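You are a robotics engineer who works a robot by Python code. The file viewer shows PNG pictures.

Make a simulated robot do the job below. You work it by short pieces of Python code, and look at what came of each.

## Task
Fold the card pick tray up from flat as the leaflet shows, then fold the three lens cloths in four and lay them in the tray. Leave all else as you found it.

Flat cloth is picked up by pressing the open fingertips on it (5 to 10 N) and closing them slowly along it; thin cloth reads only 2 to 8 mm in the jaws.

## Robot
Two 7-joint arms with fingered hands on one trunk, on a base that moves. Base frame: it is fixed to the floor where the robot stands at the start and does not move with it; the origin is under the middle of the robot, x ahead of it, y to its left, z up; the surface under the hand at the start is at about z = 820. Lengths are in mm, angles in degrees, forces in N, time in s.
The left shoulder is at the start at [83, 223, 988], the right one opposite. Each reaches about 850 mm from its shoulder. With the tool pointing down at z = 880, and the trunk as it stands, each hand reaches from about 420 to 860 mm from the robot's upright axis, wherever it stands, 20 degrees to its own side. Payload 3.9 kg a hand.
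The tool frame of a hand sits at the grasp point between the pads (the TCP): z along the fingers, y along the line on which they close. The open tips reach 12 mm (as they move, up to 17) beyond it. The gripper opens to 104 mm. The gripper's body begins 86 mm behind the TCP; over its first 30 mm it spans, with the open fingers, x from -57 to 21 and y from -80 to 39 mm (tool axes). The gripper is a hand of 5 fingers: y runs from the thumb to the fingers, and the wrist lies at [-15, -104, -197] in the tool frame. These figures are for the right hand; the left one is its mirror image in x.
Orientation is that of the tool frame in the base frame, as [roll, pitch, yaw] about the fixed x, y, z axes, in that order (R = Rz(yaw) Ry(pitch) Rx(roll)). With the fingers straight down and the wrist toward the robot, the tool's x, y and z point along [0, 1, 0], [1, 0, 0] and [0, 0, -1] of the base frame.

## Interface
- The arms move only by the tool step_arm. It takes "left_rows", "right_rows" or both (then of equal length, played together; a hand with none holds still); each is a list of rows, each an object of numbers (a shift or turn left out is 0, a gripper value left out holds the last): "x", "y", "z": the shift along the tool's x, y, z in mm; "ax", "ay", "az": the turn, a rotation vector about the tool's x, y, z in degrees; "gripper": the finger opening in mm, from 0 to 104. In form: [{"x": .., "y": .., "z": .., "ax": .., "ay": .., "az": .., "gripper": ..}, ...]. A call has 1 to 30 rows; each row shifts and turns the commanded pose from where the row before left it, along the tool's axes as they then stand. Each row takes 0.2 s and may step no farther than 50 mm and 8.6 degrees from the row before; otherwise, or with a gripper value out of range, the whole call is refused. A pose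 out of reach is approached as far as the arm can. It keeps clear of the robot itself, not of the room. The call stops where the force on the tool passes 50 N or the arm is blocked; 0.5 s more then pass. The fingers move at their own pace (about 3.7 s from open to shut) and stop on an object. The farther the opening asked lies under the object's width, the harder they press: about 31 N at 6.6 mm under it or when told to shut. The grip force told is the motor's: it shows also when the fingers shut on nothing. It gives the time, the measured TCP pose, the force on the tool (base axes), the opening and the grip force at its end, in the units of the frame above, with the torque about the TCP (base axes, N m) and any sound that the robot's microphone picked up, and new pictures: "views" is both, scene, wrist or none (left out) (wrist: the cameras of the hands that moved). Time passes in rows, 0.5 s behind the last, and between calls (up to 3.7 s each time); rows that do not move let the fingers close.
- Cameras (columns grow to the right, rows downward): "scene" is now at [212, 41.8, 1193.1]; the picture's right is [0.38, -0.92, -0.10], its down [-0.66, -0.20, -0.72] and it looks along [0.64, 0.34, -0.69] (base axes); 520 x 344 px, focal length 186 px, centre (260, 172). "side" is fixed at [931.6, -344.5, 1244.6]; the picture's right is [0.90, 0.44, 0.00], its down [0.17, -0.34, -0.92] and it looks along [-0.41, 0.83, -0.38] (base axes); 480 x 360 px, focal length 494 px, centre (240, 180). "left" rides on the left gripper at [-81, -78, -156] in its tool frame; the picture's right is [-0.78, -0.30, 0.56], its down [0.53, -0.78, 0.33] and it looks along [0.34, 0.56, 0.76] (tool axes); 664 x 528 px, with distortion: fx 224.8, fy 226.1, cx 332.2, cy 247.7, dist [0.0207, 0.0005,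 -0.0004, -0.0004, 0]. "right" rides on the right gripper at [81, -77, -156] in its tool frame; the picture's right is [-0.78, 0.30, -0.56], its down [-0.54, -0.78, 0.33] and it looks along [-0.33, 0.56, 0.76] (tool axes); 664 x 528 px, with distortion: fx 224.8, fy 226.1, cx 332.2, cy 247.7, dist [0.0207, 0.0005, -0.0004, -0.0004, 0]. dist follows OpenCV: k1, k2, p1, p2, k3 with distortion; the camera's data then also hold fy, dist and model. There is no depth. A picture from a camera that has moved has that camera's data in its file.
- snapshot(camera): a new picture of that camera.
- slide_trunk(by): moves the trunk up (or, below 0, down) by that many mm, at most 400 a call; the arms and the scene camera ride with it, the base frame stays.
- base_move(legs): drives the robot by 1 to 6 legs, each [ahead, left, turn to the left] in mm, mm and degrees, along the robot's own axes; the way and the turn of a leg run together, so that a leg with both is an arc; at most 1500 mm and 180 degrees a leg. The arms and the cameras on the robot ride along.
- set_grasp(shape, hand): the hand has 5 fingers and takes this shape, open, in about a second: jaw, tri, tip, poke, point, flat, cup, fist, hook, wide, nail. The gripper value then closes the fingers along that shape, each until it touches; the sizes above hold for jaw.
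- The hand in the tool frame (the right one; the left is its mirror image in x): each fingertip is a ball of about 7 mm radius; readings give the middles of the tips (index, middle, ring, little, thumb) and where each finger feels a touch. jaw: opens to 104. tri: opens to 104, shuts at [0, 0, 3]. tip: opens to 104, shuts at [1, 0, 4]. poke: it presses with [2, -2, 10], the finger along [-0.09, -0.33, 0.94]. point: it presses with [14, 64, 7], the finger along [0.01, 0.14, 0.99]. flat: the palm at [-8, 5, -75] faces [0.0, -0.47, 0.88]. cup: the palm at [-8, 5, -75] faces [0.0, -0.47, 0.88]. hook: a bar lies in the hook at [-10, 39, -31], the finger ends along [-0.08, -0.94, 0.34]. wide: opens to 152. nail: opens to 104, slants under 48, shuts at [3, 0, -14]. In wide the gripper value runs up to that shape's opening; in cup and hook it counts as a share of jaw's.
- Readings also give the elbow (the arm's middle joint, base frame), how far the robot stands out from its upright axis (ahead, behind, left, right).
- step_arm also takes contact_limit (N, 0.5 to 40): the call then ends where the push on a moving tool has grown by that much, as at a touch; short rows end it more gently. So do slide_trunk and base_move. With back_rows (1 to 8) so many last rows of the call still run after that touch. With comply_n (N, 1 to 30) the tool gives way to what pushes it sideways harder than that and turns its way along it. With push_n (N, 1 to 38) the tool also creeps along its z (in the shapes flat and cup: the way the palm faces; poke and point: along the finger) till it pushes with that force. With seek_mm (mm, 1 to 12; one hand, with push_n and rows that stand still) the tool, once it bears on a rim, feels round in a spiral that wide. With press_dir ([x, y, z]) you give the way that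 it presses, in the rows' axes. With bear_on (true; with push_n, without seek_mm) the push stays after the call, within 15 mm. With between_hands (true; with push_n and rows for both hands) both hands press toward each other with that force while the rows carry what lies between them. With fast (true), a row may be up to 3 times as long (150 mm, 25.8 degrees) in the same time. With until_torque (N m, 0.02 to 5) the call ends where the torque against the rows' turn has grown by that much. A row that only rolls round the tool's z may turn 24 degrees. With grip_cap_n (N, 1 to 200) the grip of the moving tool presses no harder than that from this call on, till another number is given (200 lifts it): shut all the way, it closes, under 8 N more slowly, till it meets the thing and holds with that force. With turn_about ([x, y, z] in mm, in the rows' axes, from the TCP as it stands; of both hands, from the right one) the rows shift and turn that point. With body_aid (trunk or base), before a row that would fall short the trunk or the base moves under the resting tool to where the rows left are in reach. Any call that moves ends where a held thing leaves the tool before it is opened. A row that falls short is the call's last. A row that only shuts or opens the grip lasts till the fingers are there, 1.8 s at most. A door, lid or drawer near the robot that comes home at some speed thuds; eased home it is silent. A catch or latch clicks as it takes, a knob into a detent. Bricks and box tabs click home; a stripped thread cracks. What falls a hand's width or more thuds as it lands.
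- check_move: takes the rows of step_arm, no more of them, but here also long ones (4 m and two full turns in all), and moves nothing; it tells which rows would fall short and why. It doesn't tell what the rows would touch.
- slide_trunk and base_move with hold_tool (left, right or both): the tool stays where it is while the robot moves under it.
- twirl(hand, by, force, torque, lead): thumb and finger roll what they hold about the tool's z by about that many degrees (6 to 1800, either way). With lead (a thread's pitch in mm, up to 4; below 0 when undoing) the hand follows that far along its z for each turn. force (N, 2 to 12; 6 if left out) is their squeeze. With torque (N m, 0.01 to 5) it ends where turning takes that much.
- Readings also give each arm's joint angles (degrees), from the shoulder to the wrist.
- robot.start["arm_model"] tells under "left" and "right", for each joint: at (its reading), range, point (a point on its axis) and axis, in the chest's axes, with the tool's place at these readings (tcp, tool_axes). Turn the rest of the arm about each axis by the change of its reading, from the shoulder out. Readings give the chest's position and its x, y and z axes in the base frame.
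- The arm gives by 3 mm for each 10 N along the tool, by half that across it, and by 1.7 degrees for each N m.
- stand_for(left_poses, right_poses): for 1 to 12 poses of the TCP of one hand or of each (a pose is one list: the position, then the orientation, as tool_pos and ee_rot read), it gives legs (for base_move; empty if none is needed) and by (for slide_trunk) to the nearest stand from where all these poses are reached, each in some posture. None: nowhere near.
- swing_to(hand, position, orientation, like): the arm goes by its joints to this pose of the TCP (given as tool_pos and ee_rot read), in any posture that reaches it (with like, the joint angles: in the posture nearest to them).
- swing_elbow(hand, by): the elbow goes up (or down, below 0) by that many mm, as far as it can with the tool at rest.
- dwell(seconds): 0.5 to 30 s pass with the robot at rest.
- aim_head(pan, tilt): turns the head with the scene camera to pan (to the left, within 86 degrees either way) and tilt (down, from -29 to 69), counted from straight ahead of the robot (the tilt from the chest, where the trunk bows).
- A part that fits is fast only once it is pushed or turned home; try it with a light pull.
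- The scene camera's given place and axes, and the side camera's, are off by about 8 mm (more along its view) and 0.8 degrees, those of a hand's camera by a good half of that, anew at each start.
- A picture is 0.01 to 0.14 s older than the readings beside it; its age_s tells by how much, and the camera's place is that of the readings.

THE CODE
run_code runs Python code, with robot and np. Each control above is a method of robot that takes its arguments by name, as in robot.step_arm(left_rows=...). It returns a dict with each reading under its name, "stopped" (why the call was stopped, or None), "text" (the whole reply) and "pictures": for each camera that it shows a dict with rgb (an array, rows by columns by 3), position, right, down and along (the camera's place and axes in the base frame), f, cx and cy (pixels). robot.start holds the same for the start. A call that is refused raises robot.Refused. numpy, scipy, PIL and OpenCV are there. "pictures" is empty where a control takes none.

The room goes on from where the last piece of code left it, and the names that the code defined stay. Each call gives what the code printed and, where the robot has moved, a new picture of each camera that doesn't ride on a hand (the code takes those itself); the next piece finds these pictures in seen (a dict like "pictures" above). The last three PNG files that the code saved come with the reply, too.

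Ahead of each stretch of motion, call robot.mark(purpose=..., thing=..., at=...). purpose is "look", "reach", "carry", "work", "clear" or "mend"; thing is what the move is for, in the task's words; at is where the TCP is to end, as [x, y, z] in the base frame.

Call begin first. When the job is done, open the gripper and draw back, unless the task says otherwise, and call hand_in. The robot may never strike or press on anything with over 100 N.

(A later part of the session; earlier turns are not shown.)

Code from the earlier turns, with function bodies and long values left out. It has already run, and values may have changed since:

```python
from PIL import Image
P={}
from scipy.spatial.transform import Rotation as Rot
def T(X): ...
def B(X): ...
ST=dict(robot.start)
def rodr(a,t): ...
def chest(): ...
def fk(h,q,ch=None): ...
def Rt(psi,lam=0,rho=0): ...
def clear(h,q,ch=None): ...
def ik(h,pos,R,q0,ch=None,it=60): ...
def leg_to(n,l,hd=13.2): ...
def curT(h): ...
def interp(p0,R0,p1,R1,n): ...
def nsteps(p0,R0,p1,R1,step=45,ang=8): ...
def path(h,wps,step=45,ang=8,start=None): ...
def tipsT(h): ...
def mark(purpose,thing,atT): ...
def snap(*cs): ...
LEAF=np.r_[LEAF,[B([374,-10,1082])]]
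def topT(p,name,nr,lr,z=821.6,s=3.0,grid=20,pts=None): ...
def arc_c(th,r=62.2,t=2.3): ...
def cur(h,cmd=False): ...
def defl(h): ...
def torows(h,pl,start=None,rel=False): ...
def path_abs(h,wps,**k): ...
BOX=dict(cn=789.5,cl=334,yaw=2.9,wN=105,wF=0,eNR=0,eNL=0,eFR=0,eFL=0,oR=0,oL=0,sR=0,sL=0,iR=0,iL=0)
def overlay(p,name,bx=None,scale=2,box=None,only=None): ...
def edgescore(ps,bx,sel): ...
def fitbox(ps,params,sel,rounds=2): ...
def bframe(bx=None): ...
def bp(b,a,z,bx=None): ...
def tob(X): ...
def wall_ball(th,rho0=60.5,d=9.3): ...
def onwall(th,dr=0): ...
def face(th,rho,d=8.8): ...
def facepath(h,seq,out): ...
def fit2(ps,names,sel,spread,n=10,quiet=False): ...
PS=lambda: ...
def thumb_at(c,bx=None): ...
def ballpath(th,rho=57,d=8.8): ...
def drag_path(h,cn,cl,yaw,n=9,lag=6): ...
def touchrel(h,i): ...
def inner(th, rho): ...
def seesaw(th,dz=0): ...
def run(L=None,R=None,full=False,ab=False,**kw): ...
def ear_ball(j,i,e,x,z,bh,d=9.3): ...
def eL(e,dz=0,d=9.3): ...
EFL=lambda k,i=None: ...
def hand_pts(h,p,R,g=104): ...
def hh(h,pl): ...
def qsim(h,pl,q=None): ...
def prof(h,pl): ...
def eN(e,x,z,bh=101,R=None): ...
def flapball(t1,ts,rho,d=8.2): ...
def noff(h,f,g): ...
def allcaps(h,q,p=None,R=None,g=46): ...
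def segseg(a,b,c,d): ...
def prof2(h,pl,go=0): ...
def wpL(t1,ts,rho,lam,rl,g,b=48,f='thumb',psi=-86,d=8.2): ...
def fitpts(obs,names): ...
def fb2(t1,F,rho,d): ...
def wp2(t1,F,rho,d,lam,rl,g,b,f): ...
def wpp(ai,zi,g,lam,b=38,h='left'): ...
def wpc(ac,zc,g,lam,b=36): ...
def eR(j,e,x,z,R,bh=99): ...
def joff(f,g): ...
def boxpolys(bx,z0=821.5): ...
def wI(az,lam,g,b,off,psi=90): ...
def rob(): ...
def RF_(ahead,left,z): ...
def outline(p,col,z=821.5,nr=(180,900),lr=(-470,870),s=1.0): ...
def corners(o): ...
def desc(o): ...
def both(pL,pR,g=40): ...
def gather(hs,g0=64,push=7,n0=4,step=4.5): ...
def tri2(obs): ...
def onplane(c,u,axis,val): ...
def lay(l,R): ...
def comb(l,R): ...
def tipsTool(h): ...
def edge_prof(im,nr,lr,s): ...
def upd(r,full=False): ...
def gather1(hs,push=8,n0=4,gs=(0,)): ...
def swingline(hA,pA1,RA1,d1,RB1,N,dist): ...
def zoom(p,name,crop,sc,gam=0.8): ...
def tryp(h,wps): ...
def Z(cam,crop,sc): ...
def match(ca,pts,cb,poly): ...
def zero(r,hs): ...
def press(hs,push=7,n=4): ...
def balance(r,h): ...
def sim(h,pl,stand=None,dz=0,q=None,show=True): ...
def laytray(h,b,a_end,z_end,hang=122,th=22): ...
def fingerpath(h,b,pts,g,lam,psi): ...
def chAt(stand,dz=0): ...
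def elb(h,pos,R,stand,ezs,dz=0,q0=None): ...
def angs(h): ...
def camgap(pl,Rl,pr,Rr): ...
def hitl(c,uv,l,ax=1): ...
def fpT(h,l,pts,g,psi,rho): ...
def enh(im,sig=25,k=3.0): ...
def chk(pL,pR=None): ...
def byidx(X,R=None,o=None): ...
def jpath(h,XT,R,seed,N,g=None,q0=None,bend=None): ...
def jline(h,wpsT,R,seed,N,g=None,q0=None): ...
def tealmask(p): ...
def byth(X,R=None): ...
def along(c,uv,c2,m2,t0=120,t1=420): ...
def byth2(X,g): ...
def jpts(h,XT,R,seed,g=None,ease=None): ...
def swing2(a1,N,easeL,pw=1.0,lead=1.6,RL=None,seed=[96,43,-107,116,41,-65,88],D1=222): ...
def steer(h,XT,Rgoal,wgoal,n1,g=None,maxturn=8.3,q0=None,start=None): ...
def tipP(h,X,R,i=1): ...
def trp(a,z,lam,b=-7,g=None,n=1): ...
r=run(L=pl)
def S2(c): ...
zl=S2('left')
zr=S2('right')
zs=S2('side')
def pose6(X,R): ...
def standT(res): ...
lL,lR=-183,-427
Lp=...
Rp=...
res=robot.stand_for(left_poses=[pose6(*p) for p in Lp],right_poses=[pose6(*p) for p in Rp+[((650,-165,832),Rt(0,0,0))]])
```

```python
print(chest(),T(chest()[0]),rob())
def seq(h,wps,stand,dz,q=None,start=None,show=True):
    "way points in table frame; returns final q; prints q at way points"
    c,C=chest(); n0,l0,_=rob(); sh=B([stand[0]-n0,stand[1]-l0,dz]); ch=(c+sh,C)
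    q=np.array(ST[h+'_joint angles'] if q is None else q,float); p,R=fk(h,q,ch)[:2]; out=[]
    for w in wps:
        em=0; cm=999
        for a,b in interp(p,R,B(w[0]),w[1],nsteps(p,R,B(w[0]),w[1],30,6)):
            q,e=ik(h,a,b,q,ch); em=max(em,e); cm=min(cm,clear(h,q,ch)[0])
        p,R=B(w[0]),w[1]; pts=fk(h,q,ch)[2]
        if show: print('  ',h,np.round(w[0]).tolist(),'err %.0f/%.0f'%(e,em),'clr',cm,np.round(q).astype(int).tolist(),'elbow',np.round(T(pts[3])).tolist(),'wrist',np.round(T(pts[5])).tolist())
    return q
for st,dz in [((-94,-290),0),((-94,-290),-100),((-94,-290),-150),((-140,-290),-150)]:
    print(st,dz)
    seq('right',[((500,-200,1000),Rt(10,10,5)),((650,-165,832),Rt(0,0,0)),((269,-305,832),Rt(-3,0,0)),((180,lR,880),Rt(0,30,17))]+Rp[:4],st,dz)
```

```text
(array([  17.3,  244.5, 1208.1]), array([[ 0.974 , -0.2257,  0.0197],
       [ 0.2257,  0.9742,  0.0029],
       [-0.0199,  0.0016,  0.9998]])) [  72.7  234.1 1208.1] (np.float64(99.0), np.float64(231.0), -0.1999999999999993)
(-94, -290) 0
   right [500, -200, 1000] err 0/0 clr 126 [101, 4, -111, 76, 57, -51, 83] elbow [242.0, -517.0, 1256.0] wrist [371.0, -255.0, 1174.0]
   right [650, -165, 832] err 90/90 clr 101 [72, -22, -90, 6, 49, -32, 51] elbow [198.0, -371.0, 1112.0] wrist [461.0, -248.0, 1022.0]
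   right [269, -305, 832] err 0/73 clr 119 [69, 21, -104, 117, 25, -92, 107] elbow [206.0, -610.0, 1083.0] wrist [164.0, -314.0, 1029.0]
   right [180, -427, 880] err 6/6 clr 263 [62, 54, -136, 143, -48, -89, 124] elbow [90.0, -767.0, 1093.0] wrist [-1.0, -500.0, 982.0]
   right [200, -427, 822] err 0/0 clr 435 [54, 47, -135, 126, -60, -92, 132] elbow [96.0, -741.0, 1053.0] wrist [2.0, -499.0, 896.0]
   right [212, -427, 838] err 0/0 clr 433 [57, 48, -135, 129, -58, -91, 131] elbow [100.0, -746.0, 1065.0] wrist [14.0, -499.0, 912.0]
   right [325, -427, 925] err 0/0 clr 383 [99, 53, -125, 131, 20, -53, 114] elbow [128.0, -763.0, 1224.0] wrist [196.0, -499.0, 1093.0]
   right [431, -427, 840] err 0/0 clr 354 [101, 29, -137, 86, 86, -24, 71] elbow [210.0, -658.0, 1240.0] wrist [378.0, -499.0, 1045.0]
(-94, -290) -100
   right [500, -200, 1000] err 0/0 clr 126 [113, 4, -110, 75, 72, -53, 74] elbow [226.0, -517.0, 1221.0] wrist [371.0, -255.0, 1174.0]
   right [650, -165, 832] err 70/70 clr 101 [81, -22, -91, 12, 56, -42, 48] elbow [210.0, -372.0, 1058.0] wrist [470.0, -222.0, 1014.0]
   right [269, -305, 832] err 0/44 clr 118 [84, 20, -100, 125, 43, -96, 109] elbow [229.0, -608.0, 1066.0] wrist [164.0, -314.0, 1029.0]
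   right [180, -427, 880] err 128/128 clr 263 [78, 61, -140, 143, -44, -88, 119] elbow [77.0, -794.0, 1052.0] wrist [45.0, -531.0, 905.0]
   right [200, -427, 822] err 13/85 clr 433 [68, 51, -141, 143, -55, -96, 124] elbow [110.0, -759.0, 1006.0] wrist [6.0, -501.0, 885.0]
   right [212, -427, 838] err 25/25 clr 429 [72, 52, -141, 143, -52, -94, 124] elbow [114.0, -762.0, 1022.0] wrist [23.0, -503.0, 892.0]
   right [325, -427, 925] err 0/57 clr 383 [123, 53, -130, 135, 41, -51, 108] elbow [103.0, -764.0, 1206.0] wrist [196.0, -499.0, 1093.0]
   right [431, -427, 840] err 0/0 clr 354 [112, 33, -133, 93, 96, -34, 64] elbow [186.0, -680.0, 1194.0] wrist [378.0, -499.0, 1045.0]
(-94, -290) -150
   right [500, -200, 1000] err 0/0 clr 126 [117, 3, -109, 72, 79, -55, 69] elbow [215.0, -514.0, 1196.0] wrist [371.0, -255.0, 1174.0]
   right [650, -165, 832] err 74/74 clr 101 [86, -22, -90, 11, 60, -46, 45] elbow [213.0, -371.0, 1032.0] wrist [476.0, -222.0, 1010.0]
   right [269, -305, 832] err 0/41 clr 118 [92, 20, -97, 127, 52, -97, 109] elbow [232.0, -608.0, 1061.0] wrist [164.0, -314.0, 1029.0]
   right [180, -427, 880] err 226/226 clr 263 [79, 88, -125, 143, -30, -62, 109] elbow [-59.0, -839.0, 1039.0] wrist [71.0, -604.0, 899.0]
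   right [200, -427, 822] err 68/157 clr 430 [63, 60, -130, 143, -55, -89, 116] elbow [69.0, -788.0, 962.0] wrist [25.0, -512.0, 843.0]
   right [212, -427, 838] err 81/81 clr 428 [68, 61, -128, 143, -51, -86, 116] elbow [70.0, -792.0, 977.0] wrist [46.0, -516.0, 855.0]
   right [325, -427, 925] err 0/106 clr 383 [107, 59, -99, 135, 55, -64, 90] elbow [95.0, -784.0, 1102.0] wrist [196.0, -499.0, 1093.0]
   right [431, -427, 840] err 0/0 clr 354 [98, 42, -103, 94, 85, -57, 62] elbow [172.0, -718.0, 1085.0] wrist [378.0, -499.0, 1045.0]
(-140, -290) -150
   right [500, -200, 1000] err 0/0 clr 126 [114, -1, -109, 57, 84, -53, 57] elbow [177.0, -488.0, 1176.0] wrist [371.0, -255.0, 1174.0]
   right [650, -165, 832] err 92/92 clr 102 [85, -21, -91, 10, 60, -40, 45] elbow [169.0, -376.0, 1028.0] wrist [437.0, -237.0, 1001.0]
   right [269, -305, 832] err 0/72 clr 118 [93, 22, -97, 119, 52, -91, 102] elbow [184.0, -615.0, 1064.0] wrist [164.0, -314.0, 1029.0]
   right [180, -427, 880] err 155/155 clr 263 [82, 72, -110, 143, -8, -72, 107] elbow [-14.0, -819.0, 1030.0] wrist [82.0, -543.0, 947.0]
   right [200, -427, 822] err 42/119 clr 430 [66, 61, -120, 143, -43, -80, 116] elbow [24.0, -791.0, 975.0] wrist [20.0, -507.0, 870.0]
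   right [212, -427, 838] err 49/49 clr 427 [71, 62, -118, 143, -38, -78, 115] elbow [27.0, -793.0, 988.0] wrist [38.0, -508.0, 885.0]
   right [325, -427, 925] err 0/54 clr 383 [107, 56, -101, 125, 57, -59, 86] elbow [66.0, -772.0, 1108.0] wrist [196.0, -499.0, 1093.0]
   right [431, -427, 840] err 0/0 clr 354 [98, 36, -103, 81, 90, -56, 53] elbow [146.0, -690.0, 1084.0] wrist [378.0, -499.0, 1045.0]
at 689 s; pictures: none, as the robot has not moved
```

```python
print(LEAF.shape if hasattr(LEAF,'shape') else LEAF)
for st in [(-115,-270),(-150,-260),(-150,-300)]:
    print(st)
    n0,l0,_=rob()
    park=(np.array([480,330,1180])+[st[0]-n0,st[1]-l0,0],Rt(-45,15,-10))
    seq('left',[park,((200,-175,1050),Rt(-15,25,-17)),((170,lL,880),Rt(0,35,-17))]+Lp[:4]+[((420,lL-20,900),Rt(-20,-8,-12)),((378,-305,880),Rt(-96,0,0)),Lp[4]],st,0)
```

```text
(901, 3)
(-115, -270)
   left [266.0, -171.0, 1180.0] err 0/0 clr 110 [122, 62, -99, 126, 102, -45, 26] elbow [48.0, 232.0, 1296.0] wrist [194.0, -30.0, 1338.0]
   left [200, -175, 1050] err 121/121 clr 76 [122, 63, -134, 143, 12, -51, 111] elbow [43.0, 240.0, 1279.0] wrist [134.0, -29.0, 1174.0]
   left [170, -183, 880] err 0/129 clr 72 [69, 29, -144, 139, -40, -110, 132] elbow [163.0, 102.0, 1083.0] wrist [-21.0, -111.0, 971.0]
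   left [200, -183, 822] err 0/0 clr 126 [64, 27, -145, 123, -43, -106, 138] elbow [157.0, 91.0, 1060.0] wrist [2.0, -111.0, 896.0]
   left [212, -183, 838] err 0/0 clr 128 [68, 27, -145, 125, -41, -105, 138] elbow [165.0, 93.0, 1077.0] wrist [14.0, -111.0, 912.0]
   left [325, -183, 925] err 0/0 clr 109 [114, 28, -144, 125, 17, -50, 143] elbow [174.0, 99.0, 1311.0] wrist [196.0, -111.0, 1093.0]
   left [431, -183, 840] err 0/0 clr 30 [103, 15, -146, 79, 100, -18, 70] elbow [214.0, 29.0, 1258.0] wrist [378.0, -111.0, 1045.0]
   left [420, -203, 900] err 0/0 clr 36 [112, 16, -145, 86, 106, -16, 47] elbow [202.0, 30.0, 1305.0] wrist [366.0, -124.0, 1102.0]
   left [378, -305, 880] err 0/0 clr 58 [88, 14, -111, 68, 130, -45, -62] elbow [220.0, 13.0, 1184.0] wrist [404.0, -203.0, 1077.0]
   left [378, -305, 841] err 0/0 clr 61 [83, 12, -111, 64, 130, -44, -66] elbow [218.0, 5.0, 1158.0] wrist [404.0, -203.0, 1038.0]
(-150, -260)
   left [231.0, -161.0, 1180.0] err 0/0 clr 122 [122, 62, -99, 126, 102, -45, 26] elbow [13.0, 242.0, 1296.0] wrist [159.0, -20.0, 1338.0]
   left [200, -175, 1050] err 66/66 clr 124 [109, 59, -120, 143, 15, -55, 108] elbow [41.0, 235.0, 1258.0] wrist [99.0, -50.0, 1172.0]
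   left [170, -183, 880] err 0/73 clr 119 [73, 29, -141, 136, -33, -104, 134] elbow [138.0, 110.0, 1104.0] wrist [-21.0, -111.0, 971.0]
   left [200, -183, 822] err 0/0 clr 141 [67, 26, -142, 120, -39, -100, 140] elbow [131.0, 98.0, 1074.0] wrist [2.0, -111.0, 896.0]
   left [212, -183, 838] err 0/0 clr 139 [71, 27, -142, 122, -37, -99, 140] elbow [137.0, 101.0, 1090.0] wrist [14.0, -111.0, 912.0]
   left [325, -183, 925] err 0/0 clr 109 [110, 30, -137, 118, 22, -46, 134] elbow [144.0, 113.0, 1290.0] wrist [196.0, -111.0, 1093.0]
   left [431, -183, 840] err 0/0 clr 34 [99, 12, -143, 68, 115, -22, 53] elbow [185.0, 21.0, 1238.0] wrist [378.0, -111.0, 1045.0]
   left [420, -203, 900] err 0/0 clr 39 [107, 14, -141, 76, 117, -21, 33] elbow [176.0, 30.0, 1281.0] wrist [367.0, -124.0, 1102.0]
   left [378, -305, 880] err 0/0 clr 57 [83, 8, -103, 53, 127, -54, -66] elbow [186.0, -8.0, 1160.0] wrist [404.0, -203.0, 1077.0]
   left [378, -305, 841] err 0/0 clr 80 [79, 6, -103, 48, 127, -53, -70] elbow [182.0, -20.0, 1135.0] wrist [404.0, -203.0, 1038.0]
(-150, -300)
   left [231.0, -201.0, 1180.0] err 0/0 clr 144 [122, 62, -99, 126, 102, -45, 26] elbow [13.0, 202.0, 1296.0] wrist [159.0, -60.0, 1338.0]
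   left [200, -175, 1050] err 66/66 clr 121 [113, 72, -124, 143, 18, -44, 98] elbow [-23.0, 230.0, 1242.0] wrist [96.0, -40.0, 1171.0]
   left [170, -183, 880] err 0/76 clr 111 [72, 41, -141, 138, -42, -96, 132] elbow [99.0, 130.0, 1110.0] wrist [-21.0, -111.0, 971.0]
   left [200, -183, 822] err 0/0 clr 141 [66, 36, -141, 121, -46, -94, 139] elbow [102.0, 108.0, 1080.0] wrist [2.0, -111.0, 896.0]
   left [212, -183, 838] err 0/0 clr 139 [69, 37, -141, 123, -44, -93, 139] elbow [107.0, 112.0, 1095.0] wrist [14.0, -111.0, 912.0]
   left [325, -183, 925] err 0/0 clr 109 [110, 37, -138, 119, 20, -43, 129] elbow [121.0, 112.0, 1284.0] wrist [196.0, -111.0, 1093.0]
   left [431, -183, 840] err 0/0 clr 37 [100, 17, -144, 69, 119, -21, 47] elbow [179.0, 8.0, 1240.0] wrist [378.0, -111.0, 1045.0]
   left [420, -203, 900] err 0/0 clr 42 [107, 19, -142, 77, 120, -21, 26] elbow [168.0, 18.0, 1282.0] wrist [367.0, -124.0, 1102.0]
   left [378, -305, 880] err 0/0 clr 62 [85, 14, -105, 58, 130, -53, -69] elbow [183.0, -16.0, 1168.0] wrist [404.0, -203.0, 1077.0]
   left [378, -305, 841] err 0/0 clr 84 [80, 12, -105, 53, 130, -52, -73] elbow [181.0, -26.0, 1143.0] wrist [404.0, -203.0, 1038.0]
at 689 s; pictures: none, as the robot has not moved
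```

```python
pl=path('left',[((600,235,1040),Rt(-85,-6,-2),34),((545,290,1150),Rt(-65,8,-6),44),((500,325,1180),Rt(-48,15,-10),44)])
q=prof('left',pl); ok=chk(pl)
both(pl,[(cur('right')[0],cur('right')[1],None)])
if ok:
    mark('clear','teal lens cloth',(500,325,1180))
    r=run(L=pl)
    snap('left')
    # clearance of both arms along the drive
    c,C=chest(); n0,l0,_=rob(); m=[]
    for t in np.linspace(0,1,13):
        ch=(c+B([(45-n0)*t,(-130-l0)*t,0]),C); m.append((clear('left',ST['left_joint angles'],ch)[0],clear('right',ST['right_joint angles'],ch)[0]))
    print(m, leg_to(45,-130))
    Image.fromarray(P['left']['rgb']).resize((1328,1056),Image.LANCZOS).save('/tmp/left.png')
```

```text
95f 114c 130c 138c 151c 155p 158p 152p 147p 144p [119, 59, -97, 120, 106, -44, 18]
ok
hands (179, 'idx-idx')
t 691.8 stopped: None {'stops so far': '2, the hardest at 83 N'}
  left TCP [ 497.1  325.2 1179.4] F [1.1 0.4 0.4] w 41.6 gf 0.1 idx [-117.8   27.7  362.9] thumb [-153.6   71.8  347.1] touch [] q [120, 59, -98, 121, 106, -43, 19] clr (142, 'palm')
[(142, 191), (142, 195), (141, 201), (141, 209), (141, 221), (141, 235), (140, 252), (140, 271), (140, 291), (140, 313), (140, 337), (139, 361), (139, 386)] [-53.3, -361.1, 0.2]
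at 692 s; pictures: scene, side, left.png
```

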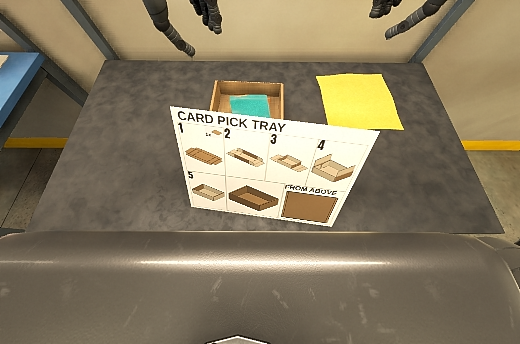

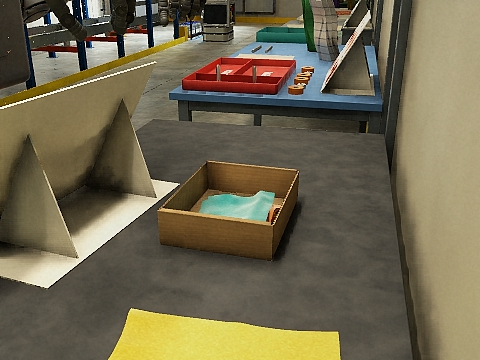

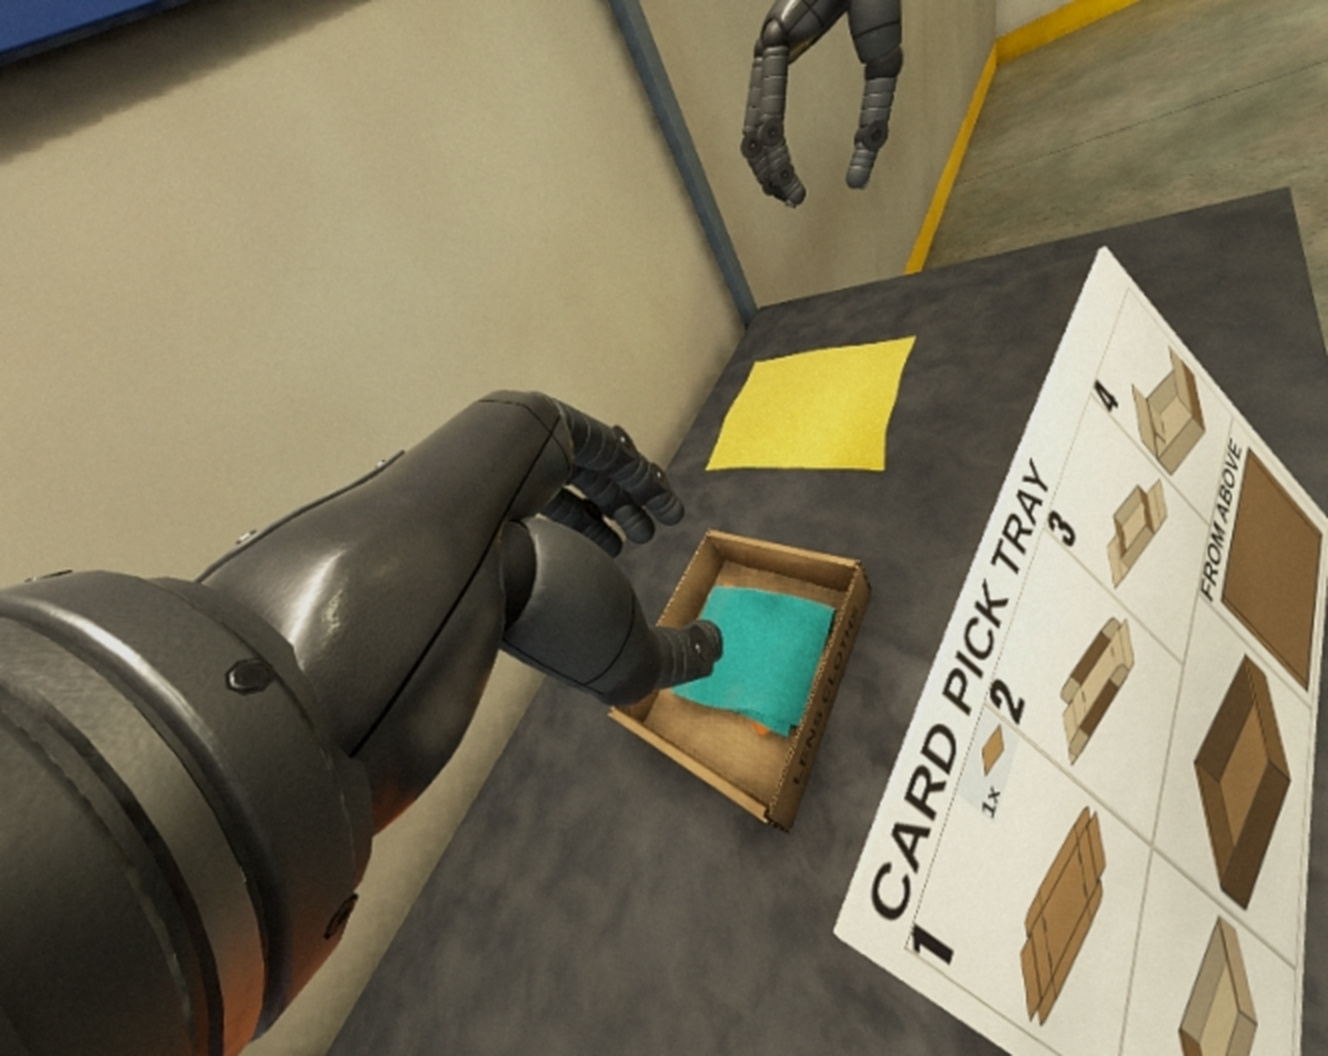

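```python
mark('reach','yellow lens cloth',(649,-162,845))
r=robot.base_move(legs=[leg_to(45,-130)]); upd(r); print(r['stopped'],rob(),curT('left'),curT('right'))
pl=path('right',[((560,-260,1060),Rt(15,9,8),48),((625,-185,930),Rt(5,3,2),60),((645,-165,880),Rt(3,-0.5,0),60)])
prof('right',pl); ok=chk(None,pl); both([(cur('left')[0],cur('left')[1],None)],pl)
snap('scene'); 
topT(P['scene'],'/tmp/top.png',(480,920),(-400,60),s=2,grid=40);
```

```text
None (np.float64(40.8), np.float64(-126.5), 0.10000000000000142) [ 444.9  -38.3 1179.8] [ 476.3 -354.  1190.9]
365p 344c 306c 270c 236c 205c 176c 156c 148c 153c 164c [92, 13, -116, 74, 59, -50, 78]
ok
hands (69, 'idx-cam')
at 695 s; pictures: scene, side, top.png
```

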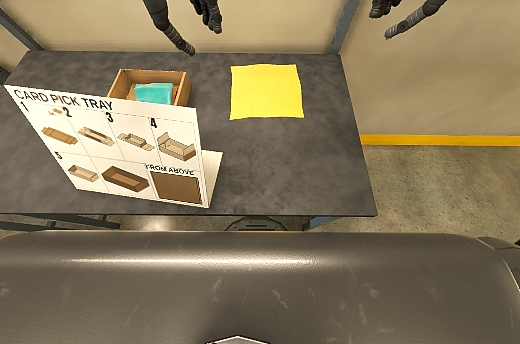

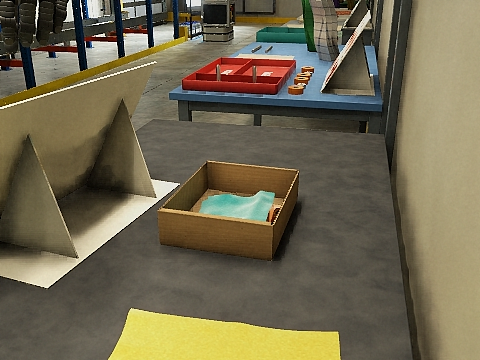

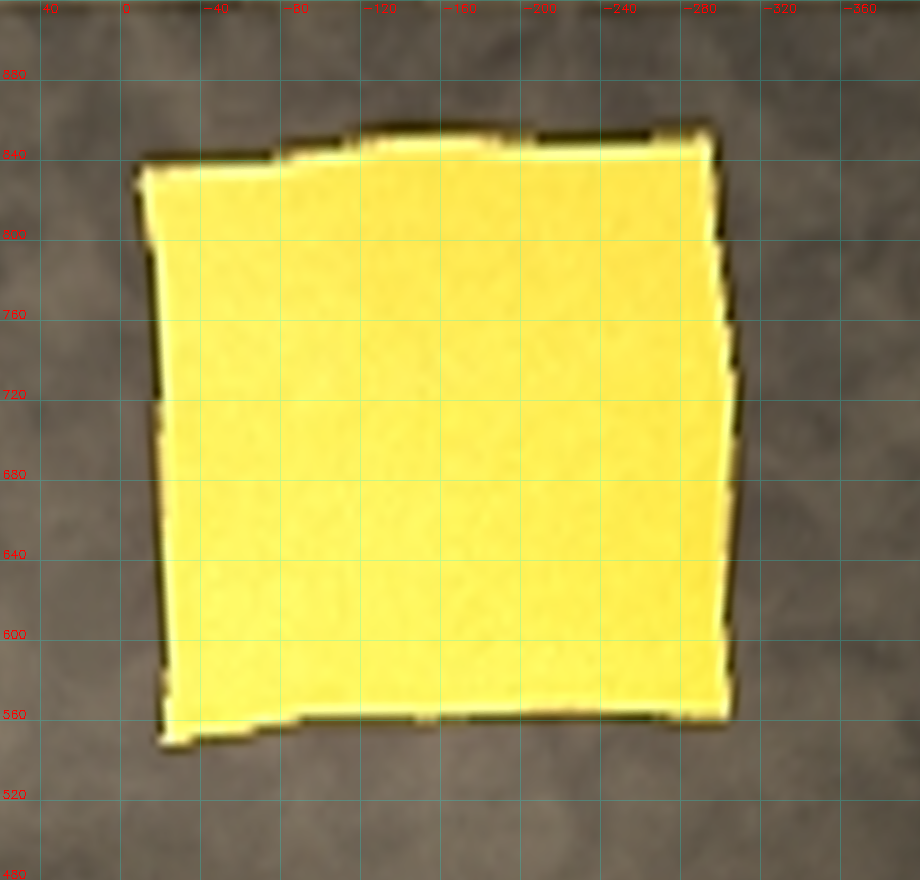

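```python
pl=path('right',[((560,-290,1040),Rt(15,9,8),48),((625,-200,915),Rt(5,3,2),60),((647,-165,862),Rt(2.5,-0.5,0),60),((649,-162,842),Rt(2.5,-0.5,0),60,2)])
pl+=[pl[-1]]*2
prof('right',pl); ok=chk(None,pl); both([(cur('left')[0],cur('left')[1],None)],pl)
if ok:
    r=run(R=pl); zero(r,['right']); print(tipsT('right'))
    snap('right','left')
    topT(P['right'],'/tmp/top.png',(480,920),(-400,60),s=2,grid=40);
```

```text
369p 349c 315c 283c 253c 219c 189c 167c 157c 159c 169c 172c 176c 176c 176c [87, 11, -116, 69, 55, -48, 78]
ok
hands (93, 'idx-cam')
t 698.8 stopped: None {'stops so far': '2, the hardest at 83 N'}
  right TCP [ 650.3 -161.6  841.2] F [-0.2  0.4  0.1] w 59.3 gf 0.1 idx [  81.6 -415.8   15.7] thumb [   7.5 -429.3   17. ] touch [] q [86, 12, -115, 69, 54, -49, 78] clr (176, 'cam')
[[ 687.1 -153.4  837.2]
 [ 687.3 -171.8  836. ]
 [ 688.3 -188.   841.5]
 [ 690.8 -202.7  853.6]
 [ 612.4 -163.   838.5]]
at 699 s; pictures: scene, side, top.png
```

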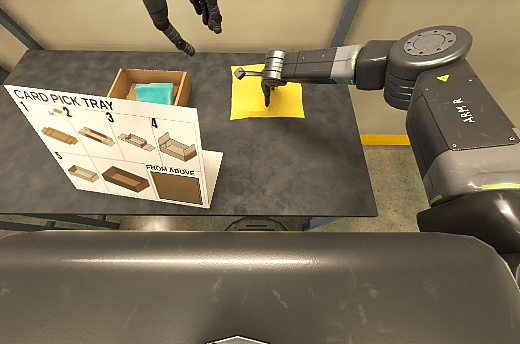

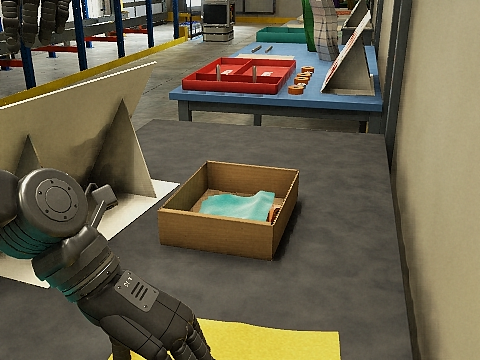

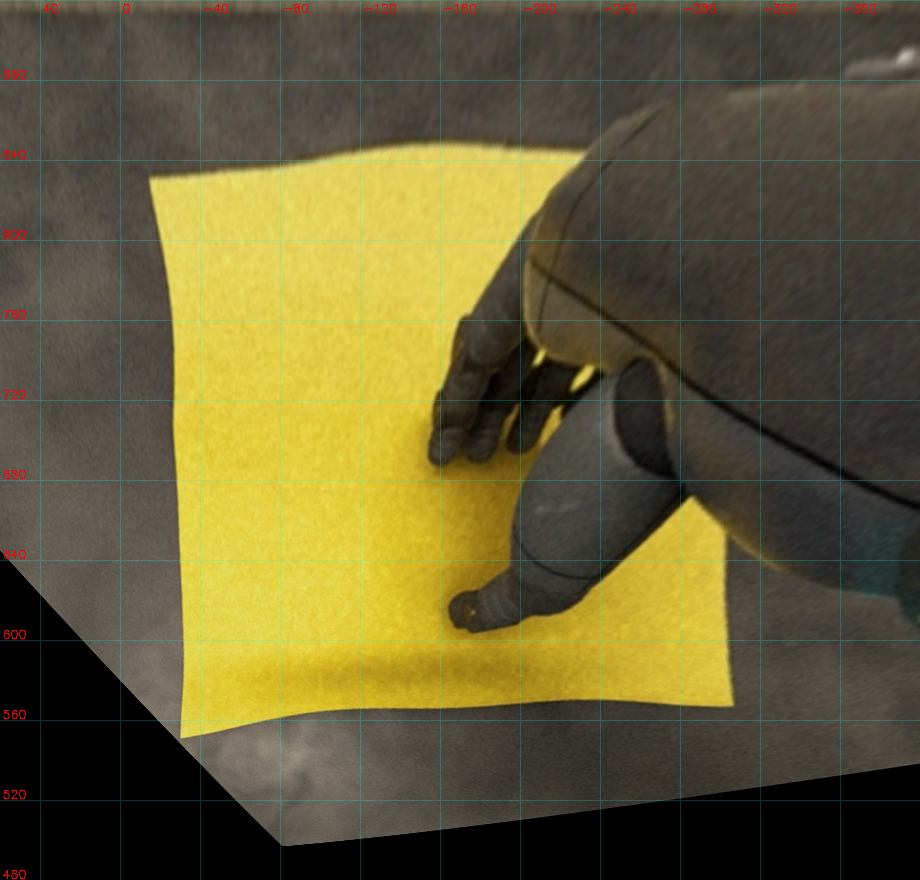

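```python
mark('work','yellow lens cloth',(649,-162,831))
r=robot.step_arm(right_rows=[{'ax':-0.8},{'x':0},{'x':0},{'x':0}],push_n=6,bear_on=True); upd(r)
print(r['stopped'],curT('right'),T(r['right_wrist_force'])); balance(r,'right'); print(tipsT('right')); print([ (k,v) for k,v in r.items() if 'touch' in k or 'mean' in k or 'push' in k])
```

```text
None [ 649.8 -161.4  831.9] [-0.2  0.5  1.4]
right F tool [ 0.1  0.  -1.3] centre of load x,y -21.9 -38.4
[[ 686.7 -153.3  828.2]
 [ 686.9 -171.7  827. ]
 [ 687.8 -187.9  832.5]
 [ 690.2 -202.6  844.7]
 [ 611.9 -162.9  828.9]]
[('left_mean force', [0.97, 1.24, -0.15]), ('right_mean force', [-0.2, 0.46, 0.39])]
at 700 s; pictures: scene, side
```

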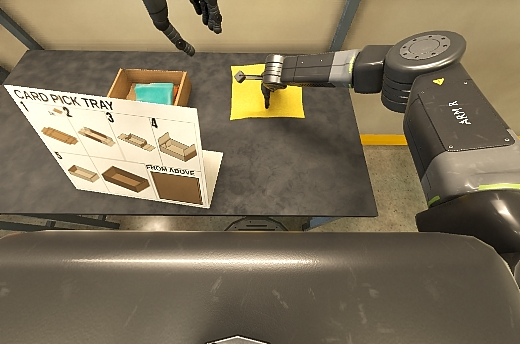

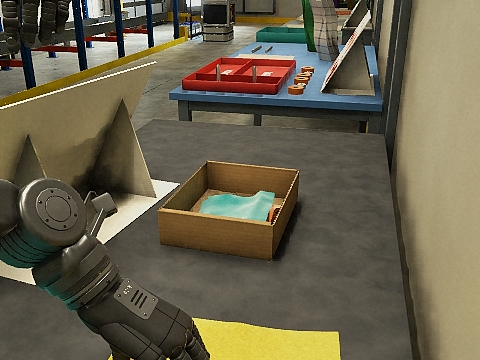

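```python
r=robot.step_arm(right_rows=[{'ax':0.3},{'x':0},{'x':0},{'x':0}],push_n=6,bear_on=True); upd(r)
print(r['stopped'],curT('right'),T(r['right_wrist_force'])); balance(r,'right'); print(tipsT('right')); print([ (k,v) for k,v in r.items() if 'touch' in k or 'mean' in k or 'push' in k]); print(r['text'][-400:])
print(leg_to(-95,-190))
```

```text
None [ 650.5 -161.2  831. ] [-0.8  0.1  5.6]
right F tool [-0.3 -0.6 -5.5] centre of load x,y -3.7 9.4
[[ 687.7 -154.1  827.9]
 [ 687.9 -170.4  828.2]
 [ 688.5 -187.7  831.6]
 [ 690.9 -202.3  843.8]
 [ 611.6 -163.7  829. ]]
[('left_mean force', [0.96, 1.23, -0.2]), ('right_mean force', [-0.52, -0.02, 5.03])]
1.0, 1163.0]
right joints allow a turn about the tool's z of: [70.0, -30.0]
trunk travel left (down, up): [-322.0, 69.0]
robot x, y, heading: [68.5, -113.9, 13.3]
stands out: [680.0, 350.0, 560.0, 350.0]
chest position: [48.3, -119.2, 1207.8]
chest axes: [[0.9728, 0.2308, -0.0198], [-0.2309, 0.973, -0.0011], [0.0191, 0.0056, 0.9998]]
head pan, tilt: [0.0, 66.0]
stops so far: 2, the hardest at 83 N
[-135.7, -63.3, -0.1]
at 701 s; pictures: scene, side
```

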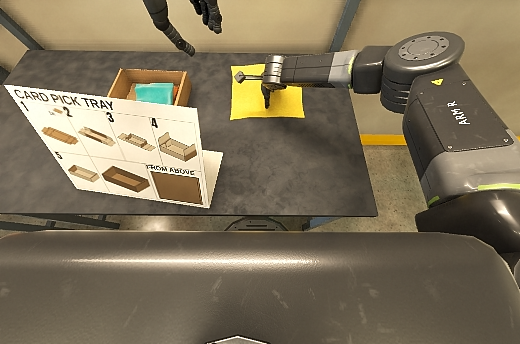

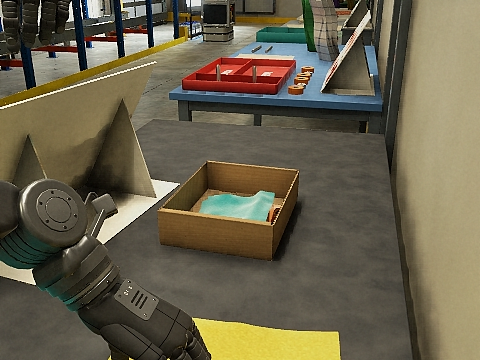

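```python
mark('carry','yellow lens cloth',(514,-225,831))
r=robot.base_move(legs=[leg_to(-95,-190)],contact_limit=20); upd(r)
print(r['time'],r['stopped'],rob(),curT('right'),T(r['right_wrist_force'])); balance(r,'right')
snap('right','scene')
topT(P['right'],'/tmp/top.png',(340,780),(-460,0),s=2,grid=40);
```

```text
705.2 None (np.float64(-93.1), np.float64(-191.7), 0.3000000000000007) [ 515.1 -224.7  831.6] [-0.   0.7  5.2]
right F tool [ 0.3  0.2 -5.1] centre of load x,y -6.1 4.1
at 705 s; pictures: scene, side, top.png
```

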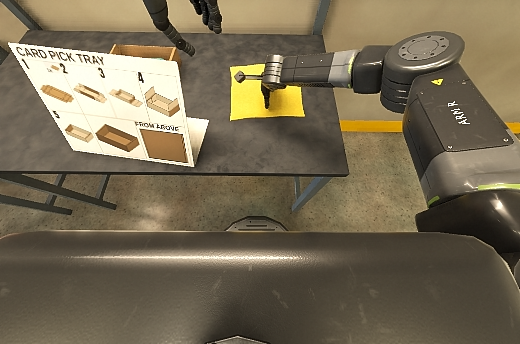

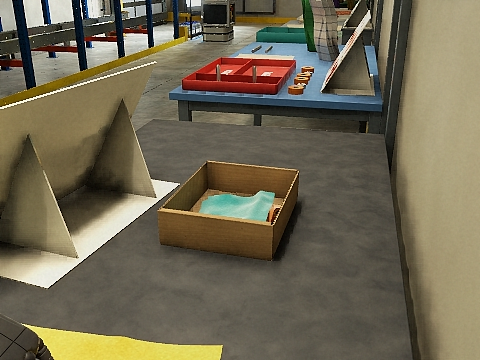

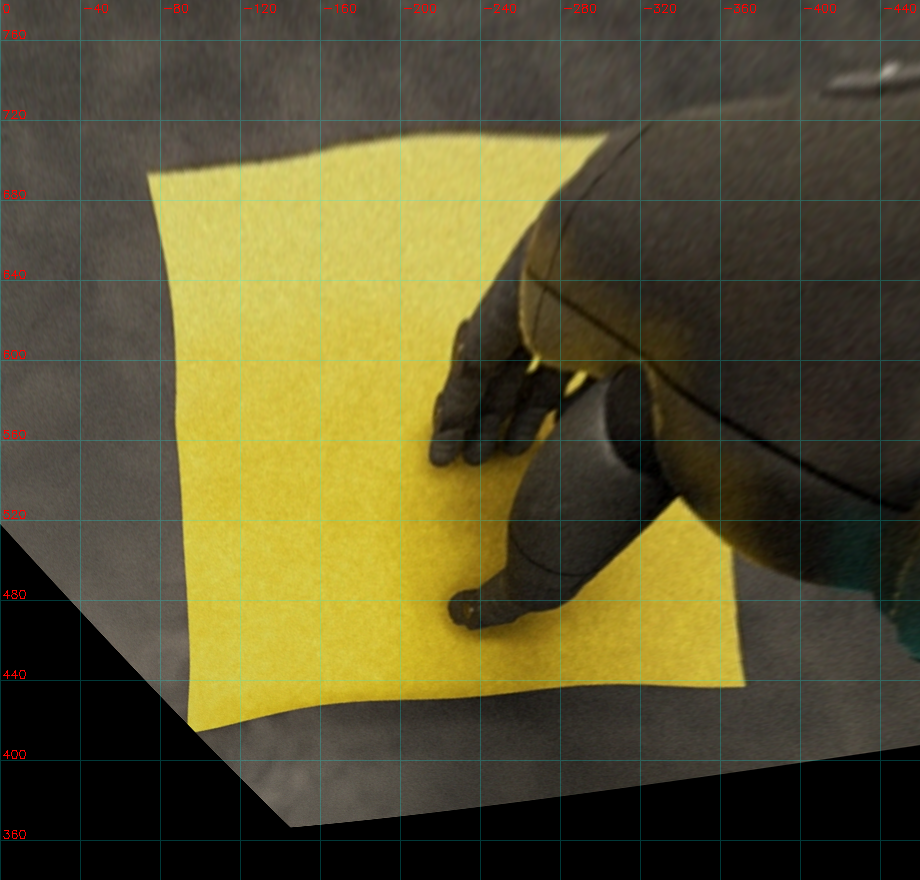

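```python
mark('carry','yellow lens cloth',(458,-301,831))
r=robot.base_move(legs=[leg_to(-150,-268)],contact_limit=20); upd(r)
print(r['time'],r['stopped'],rob(),curT('right'),curT('left'),T(r['right_wrist_force'])); balance(r,'right')
snap('right','scene','left')
topT(P['scene'],'/tmp/top.png',(160,680),(-520,-60),s=2,grid=40);
topT(P['left'],'/tmp/topl.png',(160,680),(-520,-60),s=2,grid=40);
topT(P['right'],'/tmp/topr.png',(160,680),(-520,-60),s=2,grid=40);
```

```text
708.0 None (np.float64(-147.8), np.float64(-267.2), -0.29999999999999893) [ 458.4 -303.7  831.7] [ 254.3 -177.3 1179.4] [-0.2  0.5  0.9]
right F tool [ 0.1  0.  -0.8] centre of load x,y -25.3 -7.2
at 708 s; pictures: scene, side, top.png, topl.png, topr.png
```

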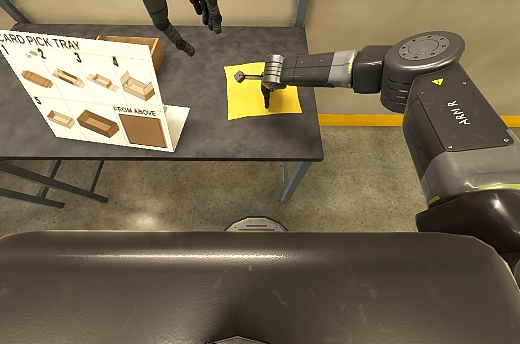

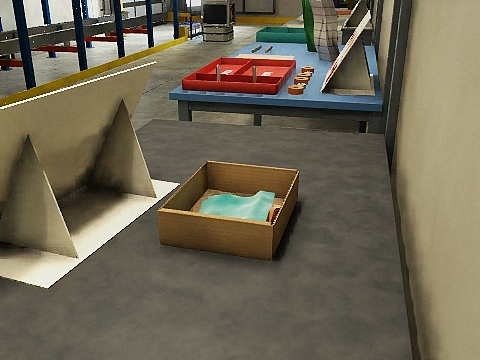

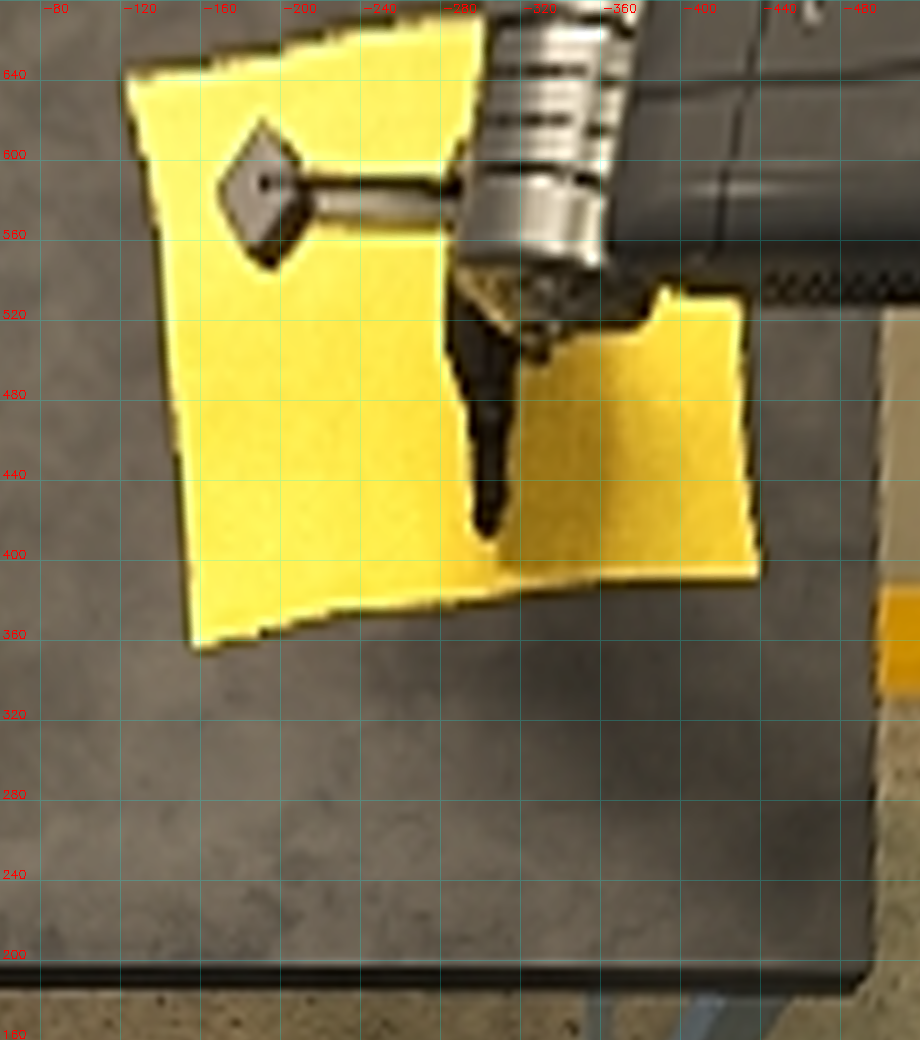

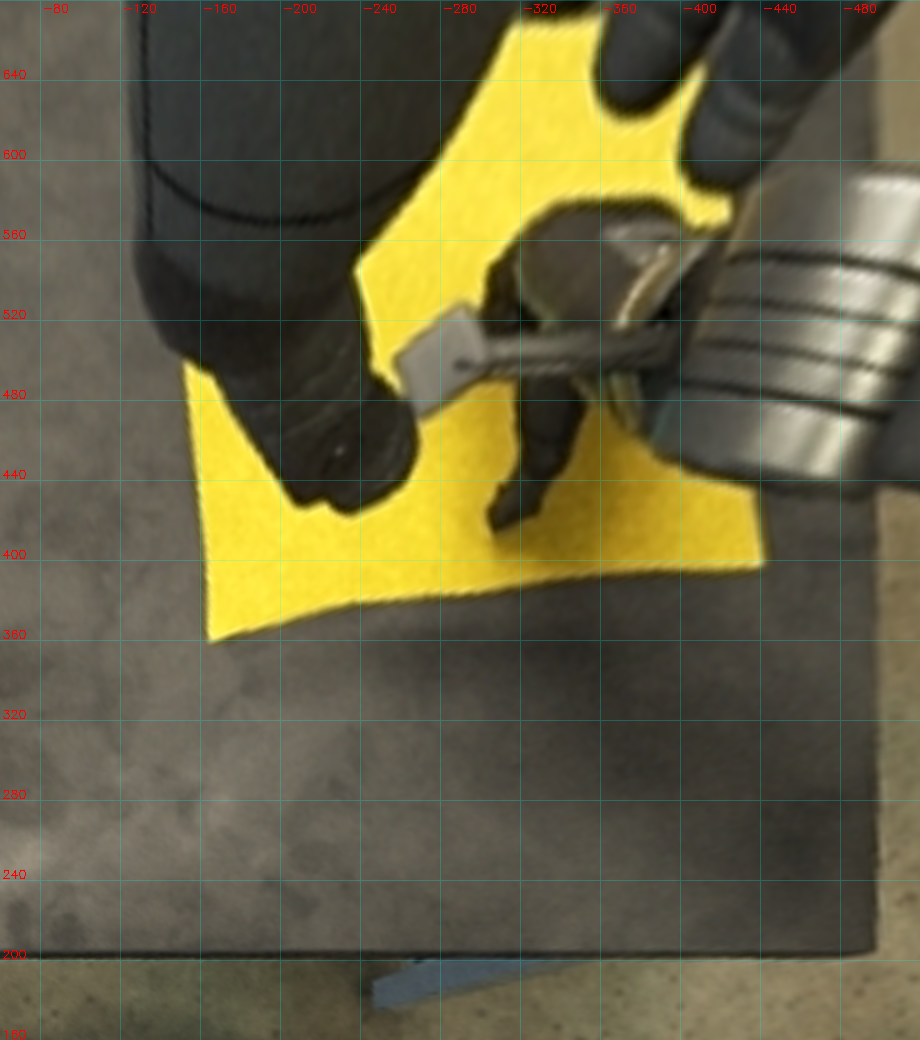

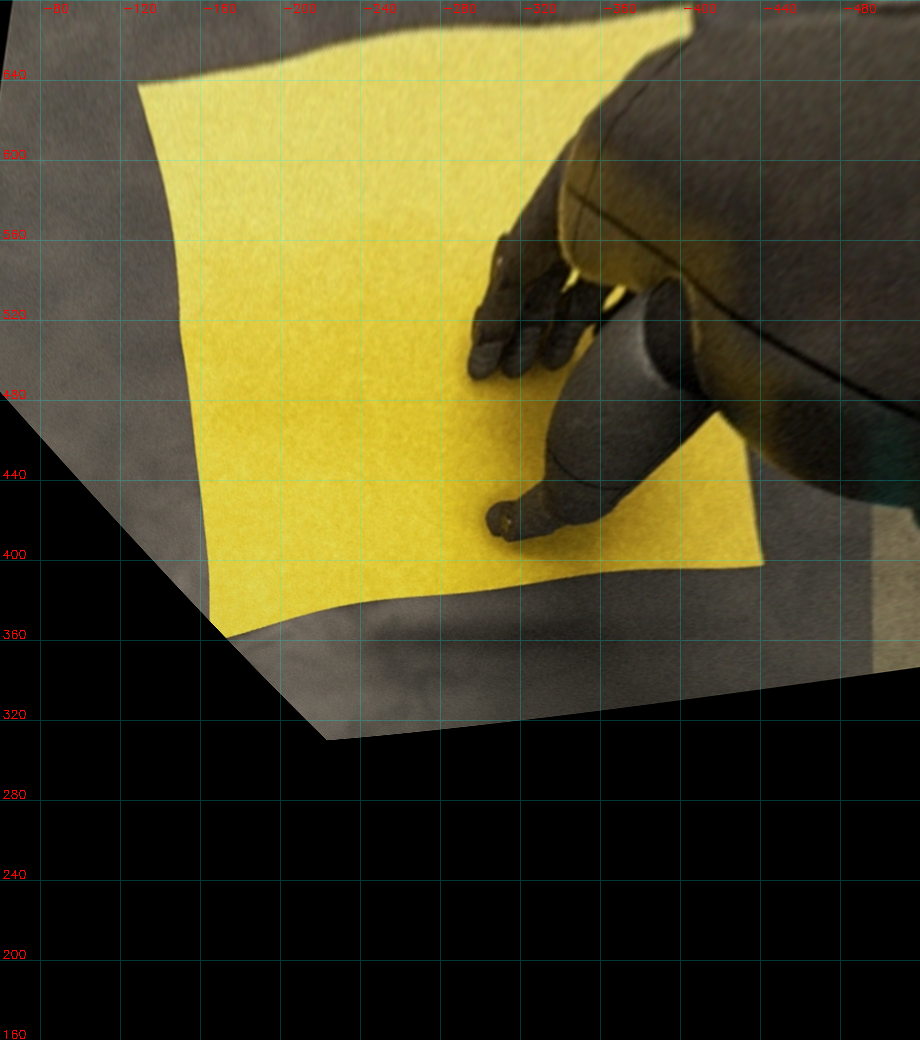

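```python
p0,R0=cur('right'); c0=curT('right')
def yawed(R,d): return rodr([0,0,1],np.radians(d))@R
pl=[(p0,R0,None)]*2+path('right',[((450,-304,c0[2]),yawed(R0,-0.3),None),((320,-313,c0[2]),yawed(R0,-7.3),None,7),((305,-314,c0[2]),yawed(R0,-7.5),None)])
prof('right',pl); ok=chk(None,pl); both([(cur('left')[0],cur('left')[1],None)],pl)
if ok:
    mark('carry','yellow lens cloth',(305,-314,831))
    r=run(R=pl,push_n=6,bear_on=True); balance(r,'right')
    snap('right','scene','left')
    topT(P['left'],'/tmp/topl.png',(140,560),(-520,-100),s=2.3,grid=20);
    topT(P['right'],'/tmp/topr.png',(140,560),(-520,-100),s=2.3,grid=20);
```

```text
194c 194c 194c 195c 195c 196c 198c 201c 205c 209c 215c [85, 20, -117, 105, 37, -72, 110]
ok
hands (147, 'idx-wrist')
t 710.8 stopped: None {'right_still pressing with': 6, 'stops so far': '2, the hardest at 83 N'}
  right TCP [ 305.9 -314.   832. ] F [-0.   0.3  8.3] w 61.4 gf 11.9 idx [-254.6 -591.3    6.4] thumb [-328.4 -595.1    6.6] touch [] q [83, 22, -114, 105, 36, -74, 107] clr (216, 'cam')
right F tool [-0.   0.2 -8.2] centre of load x,y -6.1 -25.8
at 711 s; pictures: scene, side, topl.png, topr.png
```

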